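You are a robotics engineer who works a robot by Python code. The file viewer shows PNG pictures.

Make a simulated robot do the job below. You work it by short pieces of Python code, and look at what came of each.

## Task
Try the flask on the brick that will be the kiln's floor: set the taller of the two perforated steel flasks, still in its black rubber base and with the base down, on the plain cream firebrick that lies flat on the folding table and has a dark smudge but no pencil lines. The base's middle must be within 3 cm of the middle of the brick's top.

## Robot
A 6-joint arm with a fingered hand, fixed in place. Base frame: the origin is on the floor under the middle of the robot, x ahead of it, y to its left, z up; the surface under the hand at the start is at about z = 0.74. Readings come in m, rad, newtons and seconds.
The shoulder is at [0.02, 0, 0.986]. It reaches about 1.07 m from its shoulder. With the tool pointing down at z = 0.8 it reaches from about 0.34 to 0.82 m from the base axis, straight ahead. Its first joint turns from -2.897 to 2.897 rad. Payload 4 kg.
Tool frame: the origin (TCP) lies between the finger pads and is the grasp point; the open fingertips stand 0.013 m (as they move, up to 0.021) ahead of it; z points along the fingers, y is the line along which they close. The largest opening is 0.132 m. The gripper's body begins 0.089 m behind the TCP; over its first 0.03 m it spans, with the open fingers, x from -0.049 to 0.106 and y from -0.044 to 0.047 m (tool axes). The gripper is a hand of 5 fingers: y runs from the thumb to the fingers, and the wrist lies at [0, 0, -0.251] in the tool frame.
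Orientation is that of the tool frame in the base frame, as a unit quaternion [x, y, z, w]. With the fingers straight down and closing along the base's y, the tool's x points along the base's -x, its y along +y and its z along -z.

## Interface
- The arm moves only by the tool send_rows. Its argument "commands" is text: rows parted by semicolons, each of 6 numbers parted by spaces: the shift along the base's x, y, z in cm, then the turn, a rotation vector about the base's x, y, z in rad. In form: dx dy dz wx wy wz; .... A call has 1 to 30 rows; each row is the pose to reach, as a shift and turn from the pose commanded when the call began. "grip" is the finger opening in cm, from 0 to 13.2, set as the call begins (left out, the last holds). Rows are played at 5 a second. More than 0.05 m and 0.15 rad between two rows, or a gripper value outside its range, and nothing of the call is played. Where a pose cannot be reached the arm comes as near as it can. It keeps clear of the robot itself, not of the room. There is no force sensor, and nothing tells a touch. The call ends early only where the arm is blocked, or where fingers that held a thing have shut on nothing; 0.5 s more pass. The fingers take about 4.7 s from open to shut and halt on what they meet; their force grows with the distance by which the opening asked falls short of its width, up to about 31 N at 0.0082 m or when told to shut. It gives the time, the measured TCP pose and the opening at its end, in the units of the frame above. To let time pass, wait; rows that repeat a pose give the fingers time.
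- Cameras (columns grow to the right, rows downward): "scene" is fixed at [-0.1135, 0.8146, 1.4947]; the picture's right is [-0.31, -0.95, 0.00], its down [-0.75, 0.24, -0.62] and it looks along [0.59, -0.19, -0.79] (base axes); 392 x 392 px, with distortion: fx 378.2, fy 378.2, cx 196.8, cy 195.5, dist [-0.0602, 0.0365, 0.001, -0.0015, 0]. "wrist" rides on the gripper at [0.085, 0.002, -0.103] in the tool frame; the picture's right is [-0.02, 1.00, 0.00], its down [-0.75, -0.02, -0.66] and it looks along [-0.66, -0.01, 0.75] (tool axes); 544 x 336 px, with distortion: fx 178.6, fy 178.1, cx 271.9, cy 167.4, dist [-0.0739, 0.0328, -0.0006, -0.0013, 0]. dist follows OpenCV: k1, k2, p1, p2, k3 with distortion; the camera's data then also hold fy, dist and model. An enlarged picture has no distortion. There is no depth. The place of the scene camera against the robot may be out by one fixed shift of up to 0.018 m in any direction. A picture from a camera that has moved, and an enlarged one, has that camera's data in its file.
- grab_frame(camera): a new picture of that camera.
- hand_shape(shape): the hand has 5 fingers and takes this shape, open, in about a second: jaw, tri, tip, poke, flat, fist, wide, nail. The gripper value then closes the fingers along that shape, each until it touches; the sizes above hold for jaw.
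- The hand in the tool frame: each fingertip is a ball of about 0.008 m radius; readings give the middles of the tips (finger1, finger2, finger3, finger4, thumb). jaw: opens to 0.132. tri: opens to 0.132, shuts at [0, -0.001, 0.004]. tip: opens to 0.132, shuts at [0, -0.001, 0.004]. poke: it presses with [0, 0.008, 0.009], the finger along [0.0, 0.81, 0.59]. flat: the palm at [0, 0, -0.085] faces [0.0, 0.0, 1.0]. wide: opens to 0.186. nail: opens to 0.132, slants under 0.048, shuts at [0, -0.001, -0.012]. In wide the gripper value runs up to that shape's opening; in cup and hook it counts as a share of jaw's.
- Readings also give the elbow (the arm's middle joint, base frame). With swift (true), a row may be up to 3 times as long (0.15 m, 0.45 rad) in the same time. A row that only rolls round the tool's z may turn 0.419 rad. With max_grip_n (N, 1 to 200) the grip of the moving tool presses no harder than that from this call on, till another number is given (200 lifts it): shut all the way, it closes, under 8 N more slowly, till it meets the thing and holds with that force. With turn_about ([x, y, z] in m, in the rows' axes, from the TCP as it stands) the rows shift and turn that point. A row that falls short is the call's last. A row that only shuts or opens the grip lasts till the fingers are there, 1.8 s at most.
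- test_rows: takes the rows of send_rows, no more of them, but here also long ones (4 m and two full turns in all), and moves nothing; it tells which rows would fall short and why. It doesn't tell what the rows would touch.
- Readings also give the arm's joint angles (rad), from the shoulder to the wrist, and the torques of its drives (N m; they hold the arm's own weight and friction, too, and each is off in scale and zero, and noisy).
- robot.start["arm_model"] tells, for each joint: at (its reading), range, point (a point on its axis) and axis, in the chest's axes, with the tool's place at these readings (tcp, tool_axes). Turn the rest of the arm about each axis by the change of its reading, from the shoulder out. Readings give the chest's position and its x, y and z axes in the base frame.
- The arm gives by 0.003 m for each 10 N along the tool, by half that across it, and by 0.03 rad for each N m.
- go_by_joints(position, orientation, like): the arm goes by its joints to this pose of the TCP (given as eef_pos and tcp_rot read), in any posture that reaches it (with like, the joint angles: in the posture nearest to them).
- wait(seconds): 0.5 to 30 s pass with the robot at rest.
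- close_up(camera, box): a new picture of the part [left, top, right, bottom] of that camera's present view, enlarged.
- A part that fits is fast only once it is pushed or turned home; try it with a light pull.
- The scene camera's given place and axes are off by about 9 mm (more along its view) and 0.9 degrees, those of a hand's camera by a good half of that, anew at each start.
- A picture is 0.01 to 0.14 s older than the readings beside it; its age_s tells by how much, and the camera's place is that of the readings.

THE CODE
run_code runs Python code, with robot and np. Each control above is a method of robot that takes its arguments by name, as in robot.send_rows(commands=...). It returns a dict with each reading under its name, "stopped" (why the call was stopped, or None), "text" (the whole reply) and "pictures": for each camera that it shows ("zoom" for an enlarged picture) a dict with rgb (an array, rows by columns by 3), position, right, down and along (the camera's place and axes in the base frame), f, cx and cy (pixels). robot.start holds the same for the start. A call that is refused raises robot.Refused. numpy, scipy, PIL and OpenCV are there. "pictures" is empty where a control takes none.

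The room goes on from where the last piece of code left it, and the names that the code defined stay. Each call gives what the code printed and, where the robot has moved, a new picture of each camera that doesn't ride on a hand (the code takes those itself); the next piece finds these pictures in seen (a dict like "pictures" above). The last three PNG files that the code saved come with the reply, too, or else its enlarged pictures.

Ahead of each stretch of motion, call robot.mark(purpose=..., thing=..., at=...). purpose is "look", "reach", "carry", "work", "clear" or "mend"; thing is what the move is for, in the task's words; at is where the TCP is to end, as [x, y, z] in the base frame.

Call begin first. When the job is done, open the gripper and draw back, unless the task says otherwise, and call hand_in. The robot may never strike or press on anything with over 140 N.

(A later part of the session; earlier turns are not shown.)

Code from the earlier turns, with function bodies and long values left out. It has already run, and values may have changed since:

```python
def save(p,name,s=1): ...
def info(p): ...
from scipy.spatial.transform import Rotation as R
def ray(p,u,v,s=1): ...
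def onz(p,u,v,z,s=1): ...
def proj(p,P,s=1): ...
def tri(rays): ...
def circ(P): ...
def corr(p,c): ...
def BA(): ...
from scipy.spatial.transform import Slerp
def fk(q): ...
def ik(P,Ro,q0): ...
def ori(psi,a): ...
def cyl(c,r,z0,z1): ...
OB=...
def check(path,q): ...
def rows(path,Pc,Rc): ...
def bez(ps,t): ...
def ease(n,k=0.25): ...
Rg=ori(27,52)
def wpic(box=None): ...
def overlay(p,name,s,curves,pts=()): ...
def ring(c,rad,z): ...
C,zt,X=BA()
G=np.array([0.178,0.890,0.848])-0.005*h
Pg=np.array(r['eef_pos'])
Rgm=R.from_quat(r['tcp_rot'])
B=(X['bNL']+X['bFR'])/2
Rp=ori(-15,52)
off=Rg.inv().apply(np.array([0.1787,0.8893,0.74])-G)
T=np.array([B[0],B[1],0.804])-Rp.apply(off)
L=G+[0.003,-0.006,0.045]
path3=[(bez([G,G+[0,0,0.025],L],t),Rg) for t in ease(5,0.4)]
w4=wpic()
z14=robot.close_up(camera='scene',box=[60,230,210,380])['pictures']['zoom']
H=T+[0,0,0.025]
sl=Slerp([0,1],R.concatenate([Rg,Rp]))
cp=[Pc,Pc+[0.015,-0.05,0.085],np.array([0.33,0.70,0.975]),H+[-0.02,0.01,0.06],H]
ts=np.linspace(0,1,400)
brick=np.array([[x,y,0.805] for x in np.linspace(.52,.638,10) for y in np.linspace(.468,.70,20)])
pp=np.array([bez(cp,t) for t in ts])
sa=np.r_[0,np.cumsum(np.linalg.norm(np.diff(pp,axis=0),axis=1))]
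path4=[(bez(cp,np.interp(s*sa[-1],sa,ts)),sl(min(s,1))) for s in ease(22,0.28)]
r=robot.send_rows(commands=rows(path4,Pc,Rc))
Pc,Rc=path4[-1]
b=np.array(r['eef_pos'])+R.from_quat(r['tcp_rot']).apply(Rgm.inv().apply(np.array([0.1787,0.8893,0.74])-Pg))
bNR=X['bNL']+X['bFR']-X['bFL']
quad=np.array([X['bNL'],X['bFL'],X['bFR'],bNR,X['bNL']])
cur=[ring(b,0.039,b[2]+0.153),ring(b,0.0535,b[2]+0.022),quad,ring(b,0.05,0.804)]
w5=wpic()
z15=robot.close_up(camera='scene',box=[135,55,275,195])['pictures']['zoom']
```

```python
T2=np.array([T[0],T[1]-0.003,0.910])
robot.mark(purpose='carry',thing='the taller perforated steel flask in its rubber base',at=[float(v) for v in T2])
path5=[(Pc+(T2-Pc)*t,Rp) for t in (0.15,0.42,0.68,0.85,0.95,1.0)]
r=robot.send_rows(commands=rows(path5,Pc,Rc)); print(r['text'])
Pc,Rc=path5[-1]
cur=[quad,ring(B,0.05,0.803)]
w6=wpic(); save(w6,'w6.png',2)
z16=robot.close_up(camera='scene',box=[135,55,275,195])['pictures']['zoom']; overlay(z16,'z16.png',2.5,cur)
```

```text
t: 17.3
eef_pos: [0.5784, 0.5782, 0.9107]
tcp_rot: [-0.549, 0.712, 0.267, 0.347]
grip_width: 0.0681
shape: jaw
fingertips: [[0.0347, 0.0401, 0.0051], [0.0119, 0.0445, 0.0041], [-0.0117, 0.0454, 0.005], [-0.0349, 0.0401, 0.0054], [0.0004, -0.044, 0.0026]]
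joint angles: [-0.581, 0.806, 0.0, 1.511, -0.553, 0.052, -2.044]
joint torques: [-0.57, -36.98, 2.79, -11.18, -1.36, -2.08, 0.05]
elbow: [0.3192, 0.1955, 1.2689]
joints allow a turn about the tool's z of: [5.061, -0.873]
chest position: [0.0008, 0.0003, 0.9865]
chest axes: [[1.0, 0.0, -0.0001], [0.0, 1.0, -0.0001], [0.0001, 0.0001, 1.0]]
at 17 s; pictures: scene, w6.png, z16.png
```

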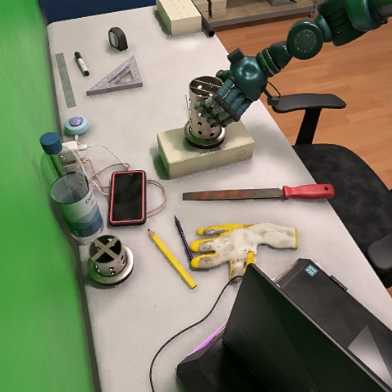

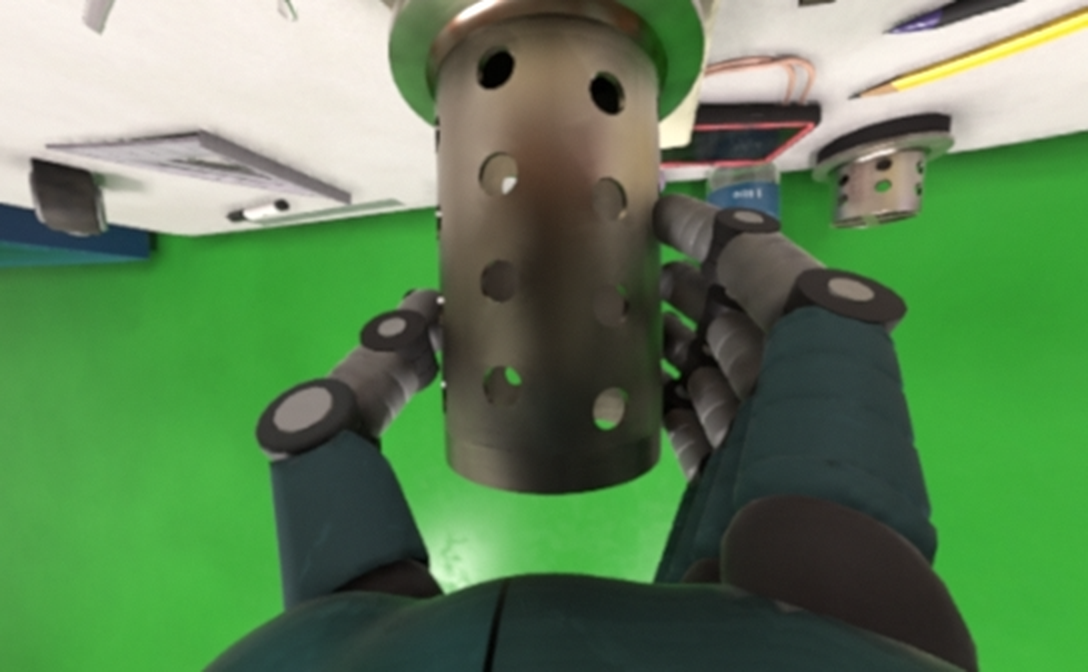

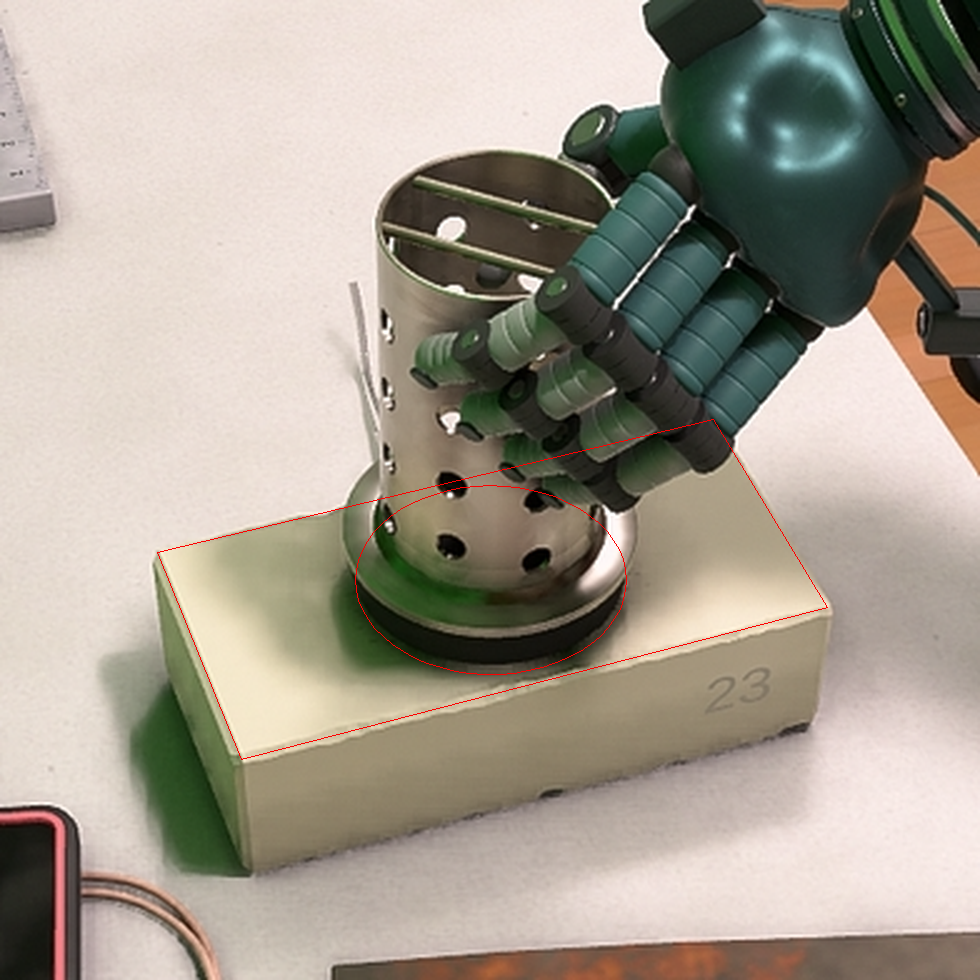

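```python
path6=[(Pc+[0,0,-0.002],Rp)]
r=robot.send_rows(commands=rows(path6,Pc,Rc)); print(r['text'])
Pc,Rc=path6[-1]
w7=wpic(); save(w7,'w7.png',2)
z17=robot.close_up(camera='scene',box=[135,55,275,195])['pictures']['zoom']; overlay(z17,'z17.png',2.5,cur)
```

```text
t: 17.8
eef_pos: [0.5785, 0.5783, 0.9103]
tcp_rot: [-0.548, 0.712, 0.267, 0.347]
grip_width: 0.0681
shape: jaw
fingertips: [[0.0347, 0.0401, 0.0051], [0.0119, 0.0445, 0.0041], [-0.0117, 0.0454, 0.005], [-0.0349, 0.0401, 0.0054], [0.0004, -0.044, 0.0026]]
joint angles: [-0.581, 0.808, 0.0, 1.511, -0.555, 0.051, -2.044]
joint torques: [-0.13, -30.24, 2.19, -8.1, -0.59, -0.54, -0.06]
elbow: [0.3191, 0.1949, 1.2716]
joints allow a turn about the tool's z of: [5.061, -0.873]
chest position: [0.0007, 0.0002, 0.9865]
chest axes: [[1.0, 0.0, 0.0], [0.0, 1.0, 0.0], [0.0, 0.0, 1.0]]
at 18 s; pictures: scene, w7.png, z17.png
```

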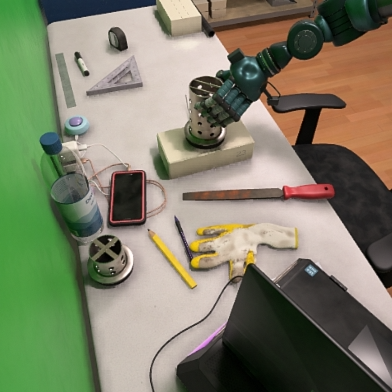

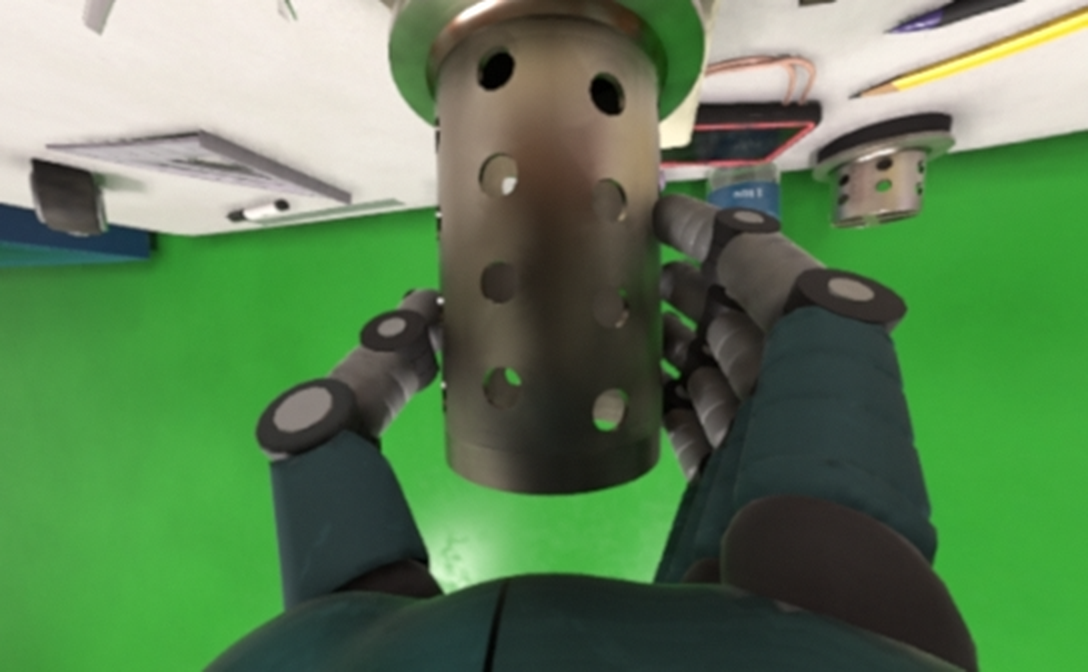

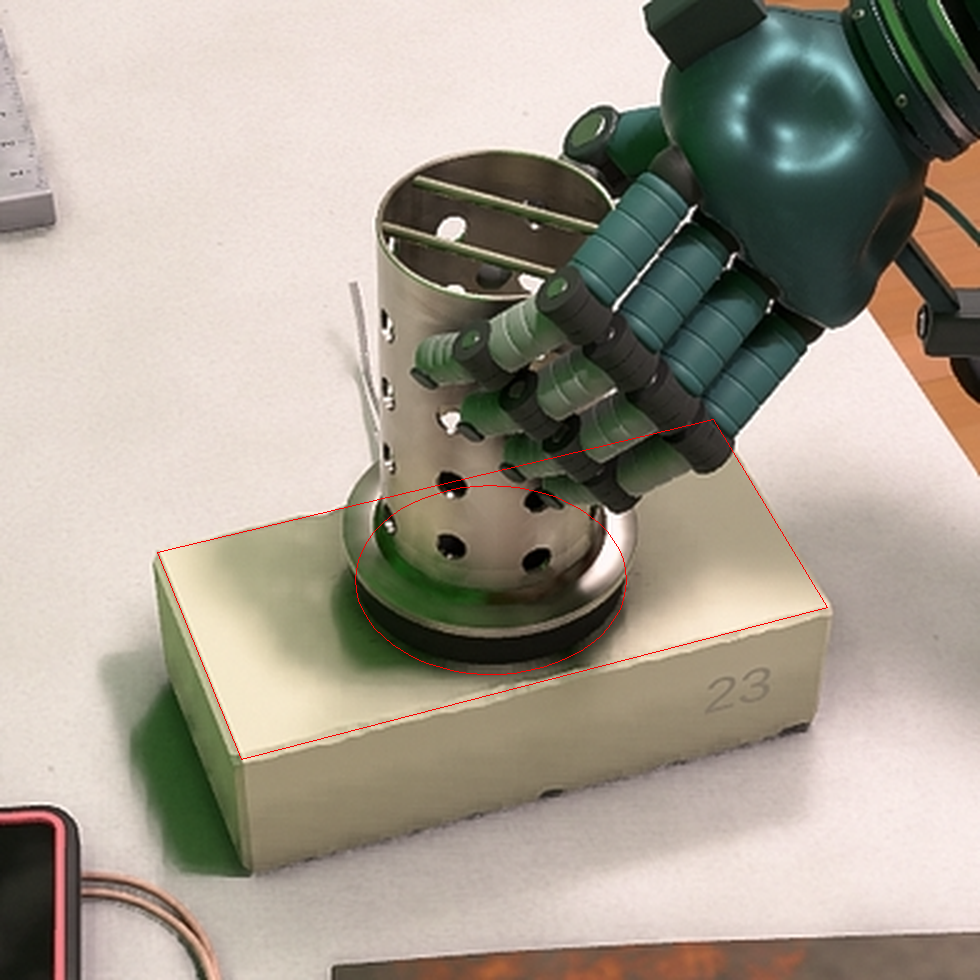

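```python
E=Pc-0.15*Rp.apply([0,0,1])
path7=[(Pc+(E-Pc)*t,Rp) for t in ease(8,0.35)]
print(robot.test_rows(commands=rows(path7,Pc,Rc))['text'])
robot.mark(purpose='clear',thing='the taller perforated steel flask',at=[float(v) for v in E])
r=robot.send_rows(commands='0 0 0 0 0 0',grip=11.5); print(r['text'])
if r['grip_width']>0.105:
    r=robot.send_rows(commands=rows(path7,Pc,Rc),grip=13.2); print(r['text']); Pc,Rc=path7[-1]
w8=wpic(); save(w8,'w8.png',2)
z18=robot.close_up(camera='scene',box=[135,55,275,195])['pictures']['zoom']; save(z18,'z18.png',2.5)
s2=robot.grab_frame(camera='scene')['pictures']['scene']; save(s2,'s2.png',2.5)
```

```text
every row is in reach
fingertips at the last pose, as now bent (base frame): [[0.505, 0.457, 0.969], [0.503, 0.472, 0.987], [0.507, 0.486, 1.006], [0.515, 0.499, 1.024], [0.59, 0.454, 0.998]]
t: 19.8
eef_pos: [0.579, 0.5776, 0.9083]
tcp_rot: [-0.549, 0.712, 0.267, 0.347]
grip_width: 0.1151
shape: jaw
fingertips: [[0.0349, 0.0659, 0.0045], [0.0117, 0.0668, 0.0056], [-0.0122, 0.066, 0.0051], [-0.0348, 0.0656, 0.0047], [-0.0003, -0.0682, 0.0031]]
joint angles: [-0.581, 0.81, 0.0, 1.515, -0.553, 0.047, -2.047]
joint torques: [-0.93, -32.53, 2.92, -9.6, -0.68, -1.23, 0.0]
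elbow: [0.3203, 0.1972, 1.2701]
joints allow a turn about the tool's z of: [5.061, -0.873]
chest position: [0.0007, 0.0002, 0.9865]
chest axes: [[1.0, 0.0, 0.0], [0.0, 1.0, 0.0], [0.0, 0.0, 1.0]]
t: 21.8
eef_pos: [0.5463, 0.4636, 1.0001]
tcp_rot: [-0.548, 0.713, 0.266, 0.347]
grip_width: 0.1318
shape: jaw
fingertips: [[0.0339, 0.0741, 0.0049], [0.012, 0.0744, 0.0051], [-0.0116, 0.0743, 0.0051], [-0.0355, 0.0738, 0.0052], [0.0, -0.0749, 0.0032]]
joint angles: [-0.426, 0.539, 0.0, 1.773, -0.661, 0.117, -2.128]
joint torques: [-0.61, -25.26, 2.3, -9.19, -0.89, -1.12, 0.16]
elbow: [0.2668, 0.1092, 1.3552]
joints allow a turn about the tool's z of: [5.061, -0.873]
chest position: [0.0007, 0.0002, 0.9865]
chest axes: [[1.0, 0.0, 0.0], [0.0, 1.0, 0.0], [0.0, 0.0, 1.0]]
at 22 s; pictures: scene, w8.png, z18.png, s2.png
```

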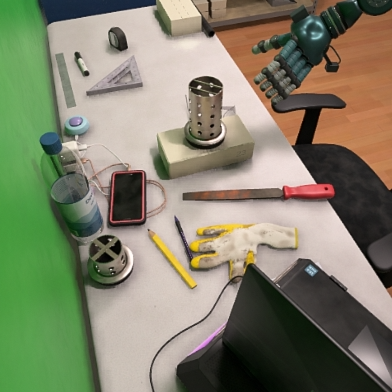

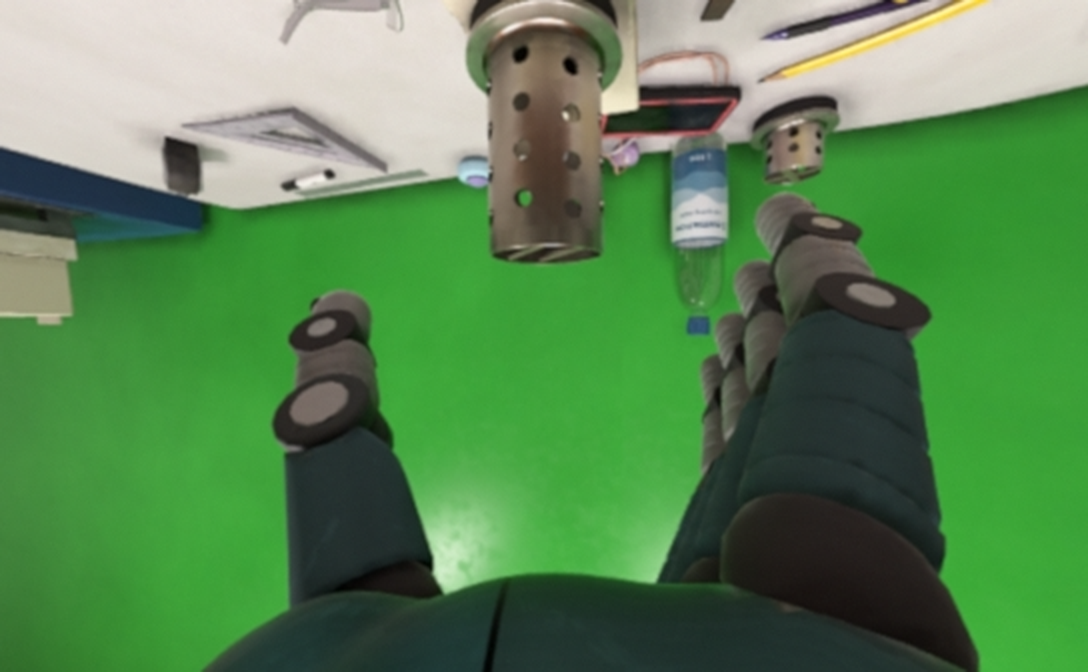

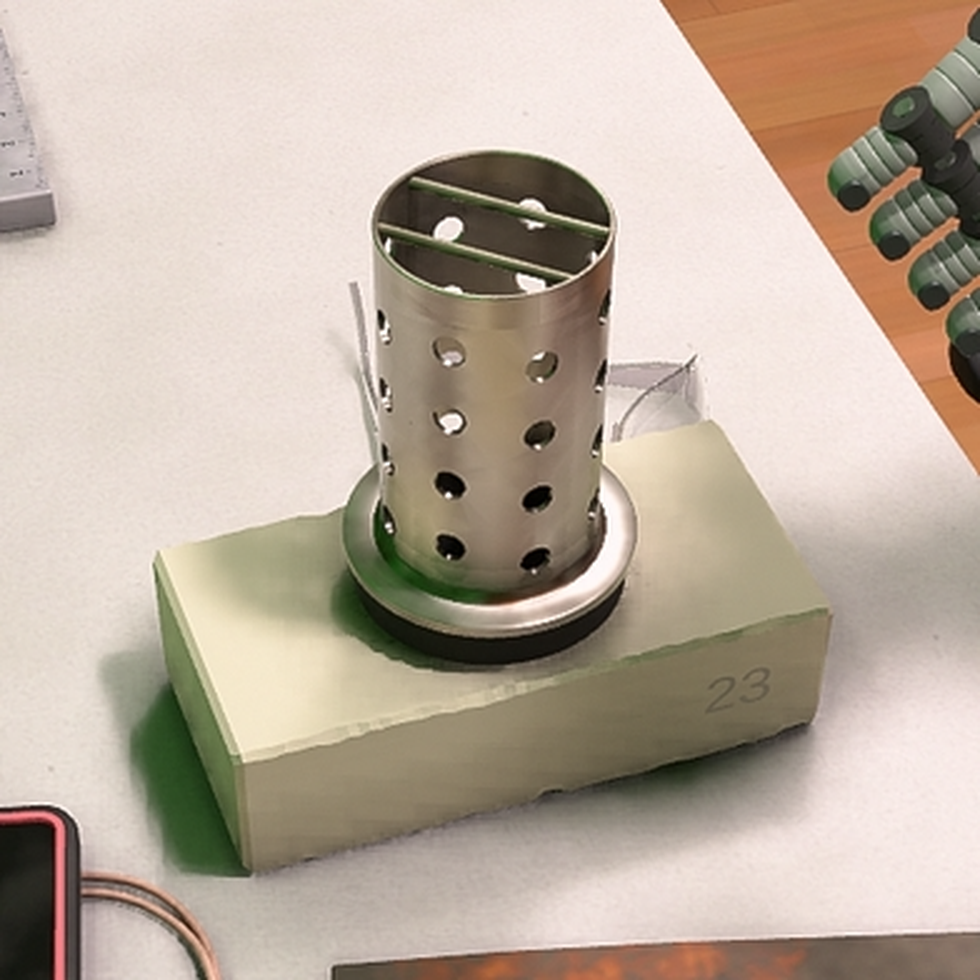

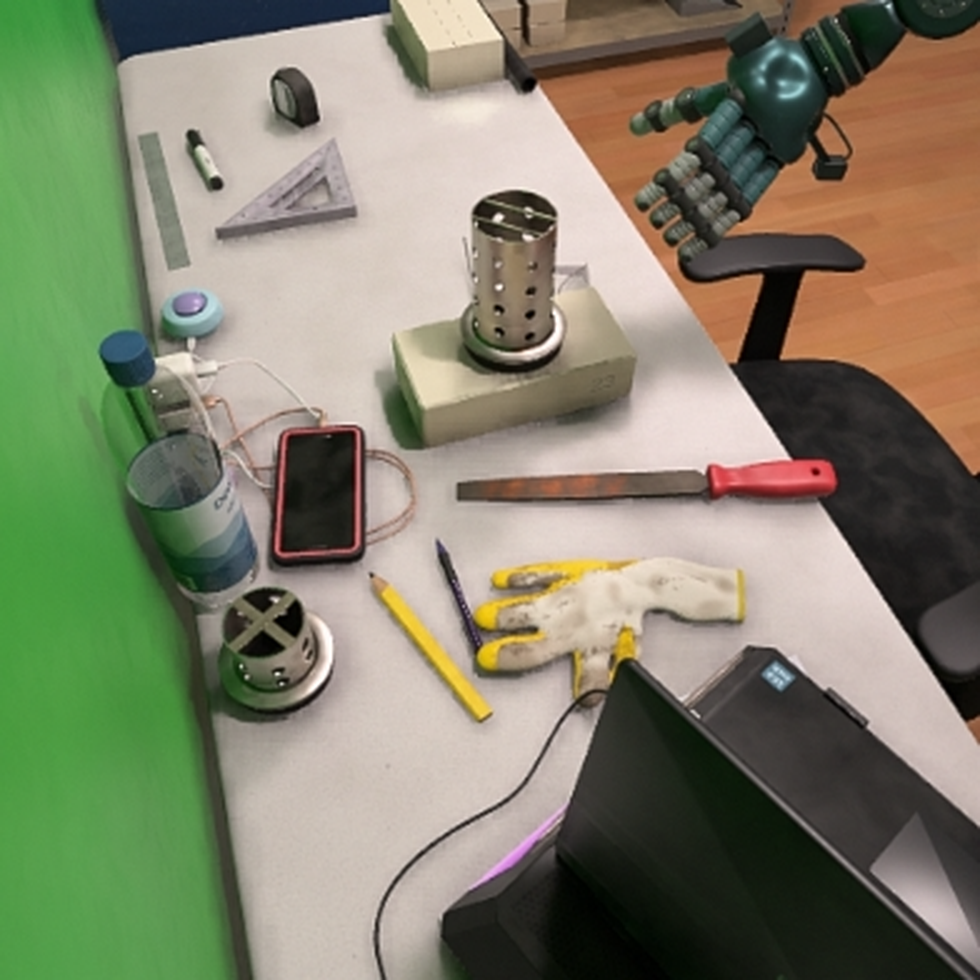

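```python
q=corr(z18,C)
cn=np.array([onz(q,u,v,0.803,2.5) for u,v in[(157,552),(712,420),(830,608),(240,760)]])
cb=circ([onz(q,u,v,0.803,2.5) for u,v in[(362,603),(385,632),(430,655),(490,664),(550,655),(595,630),(620,598)]])
cf=circ([onz(q,u,v,0.825,2.5) for u,v in[(375,465),(343,525),(365,583),(420,622),(490,634),(570,617),(620,576),(637,525),(606,466)]])
print(cn.mean(0),cb,cf,np.linalg.norm(cb[0]-cn.mean(0)[:2]),np.linalg.norm(cf[0]-cn.mean(0)[:2]))
```

```text
[0.5773 0.5851 0.803 ] (array([0.5841, 0.5829]), np.float64(0.050683451308462815), np.float64(0.00019566792394655428)) (array([0.5814, 0.5838]), np.float64(0.05391768577785556), np.float64(0.0006151116791130855)) 0.007222253229001074 0.004356500266629692
at 22 s; pictures: none, as the robot has not moved
```

Request:
hand_in()

```text
Handed in.
```

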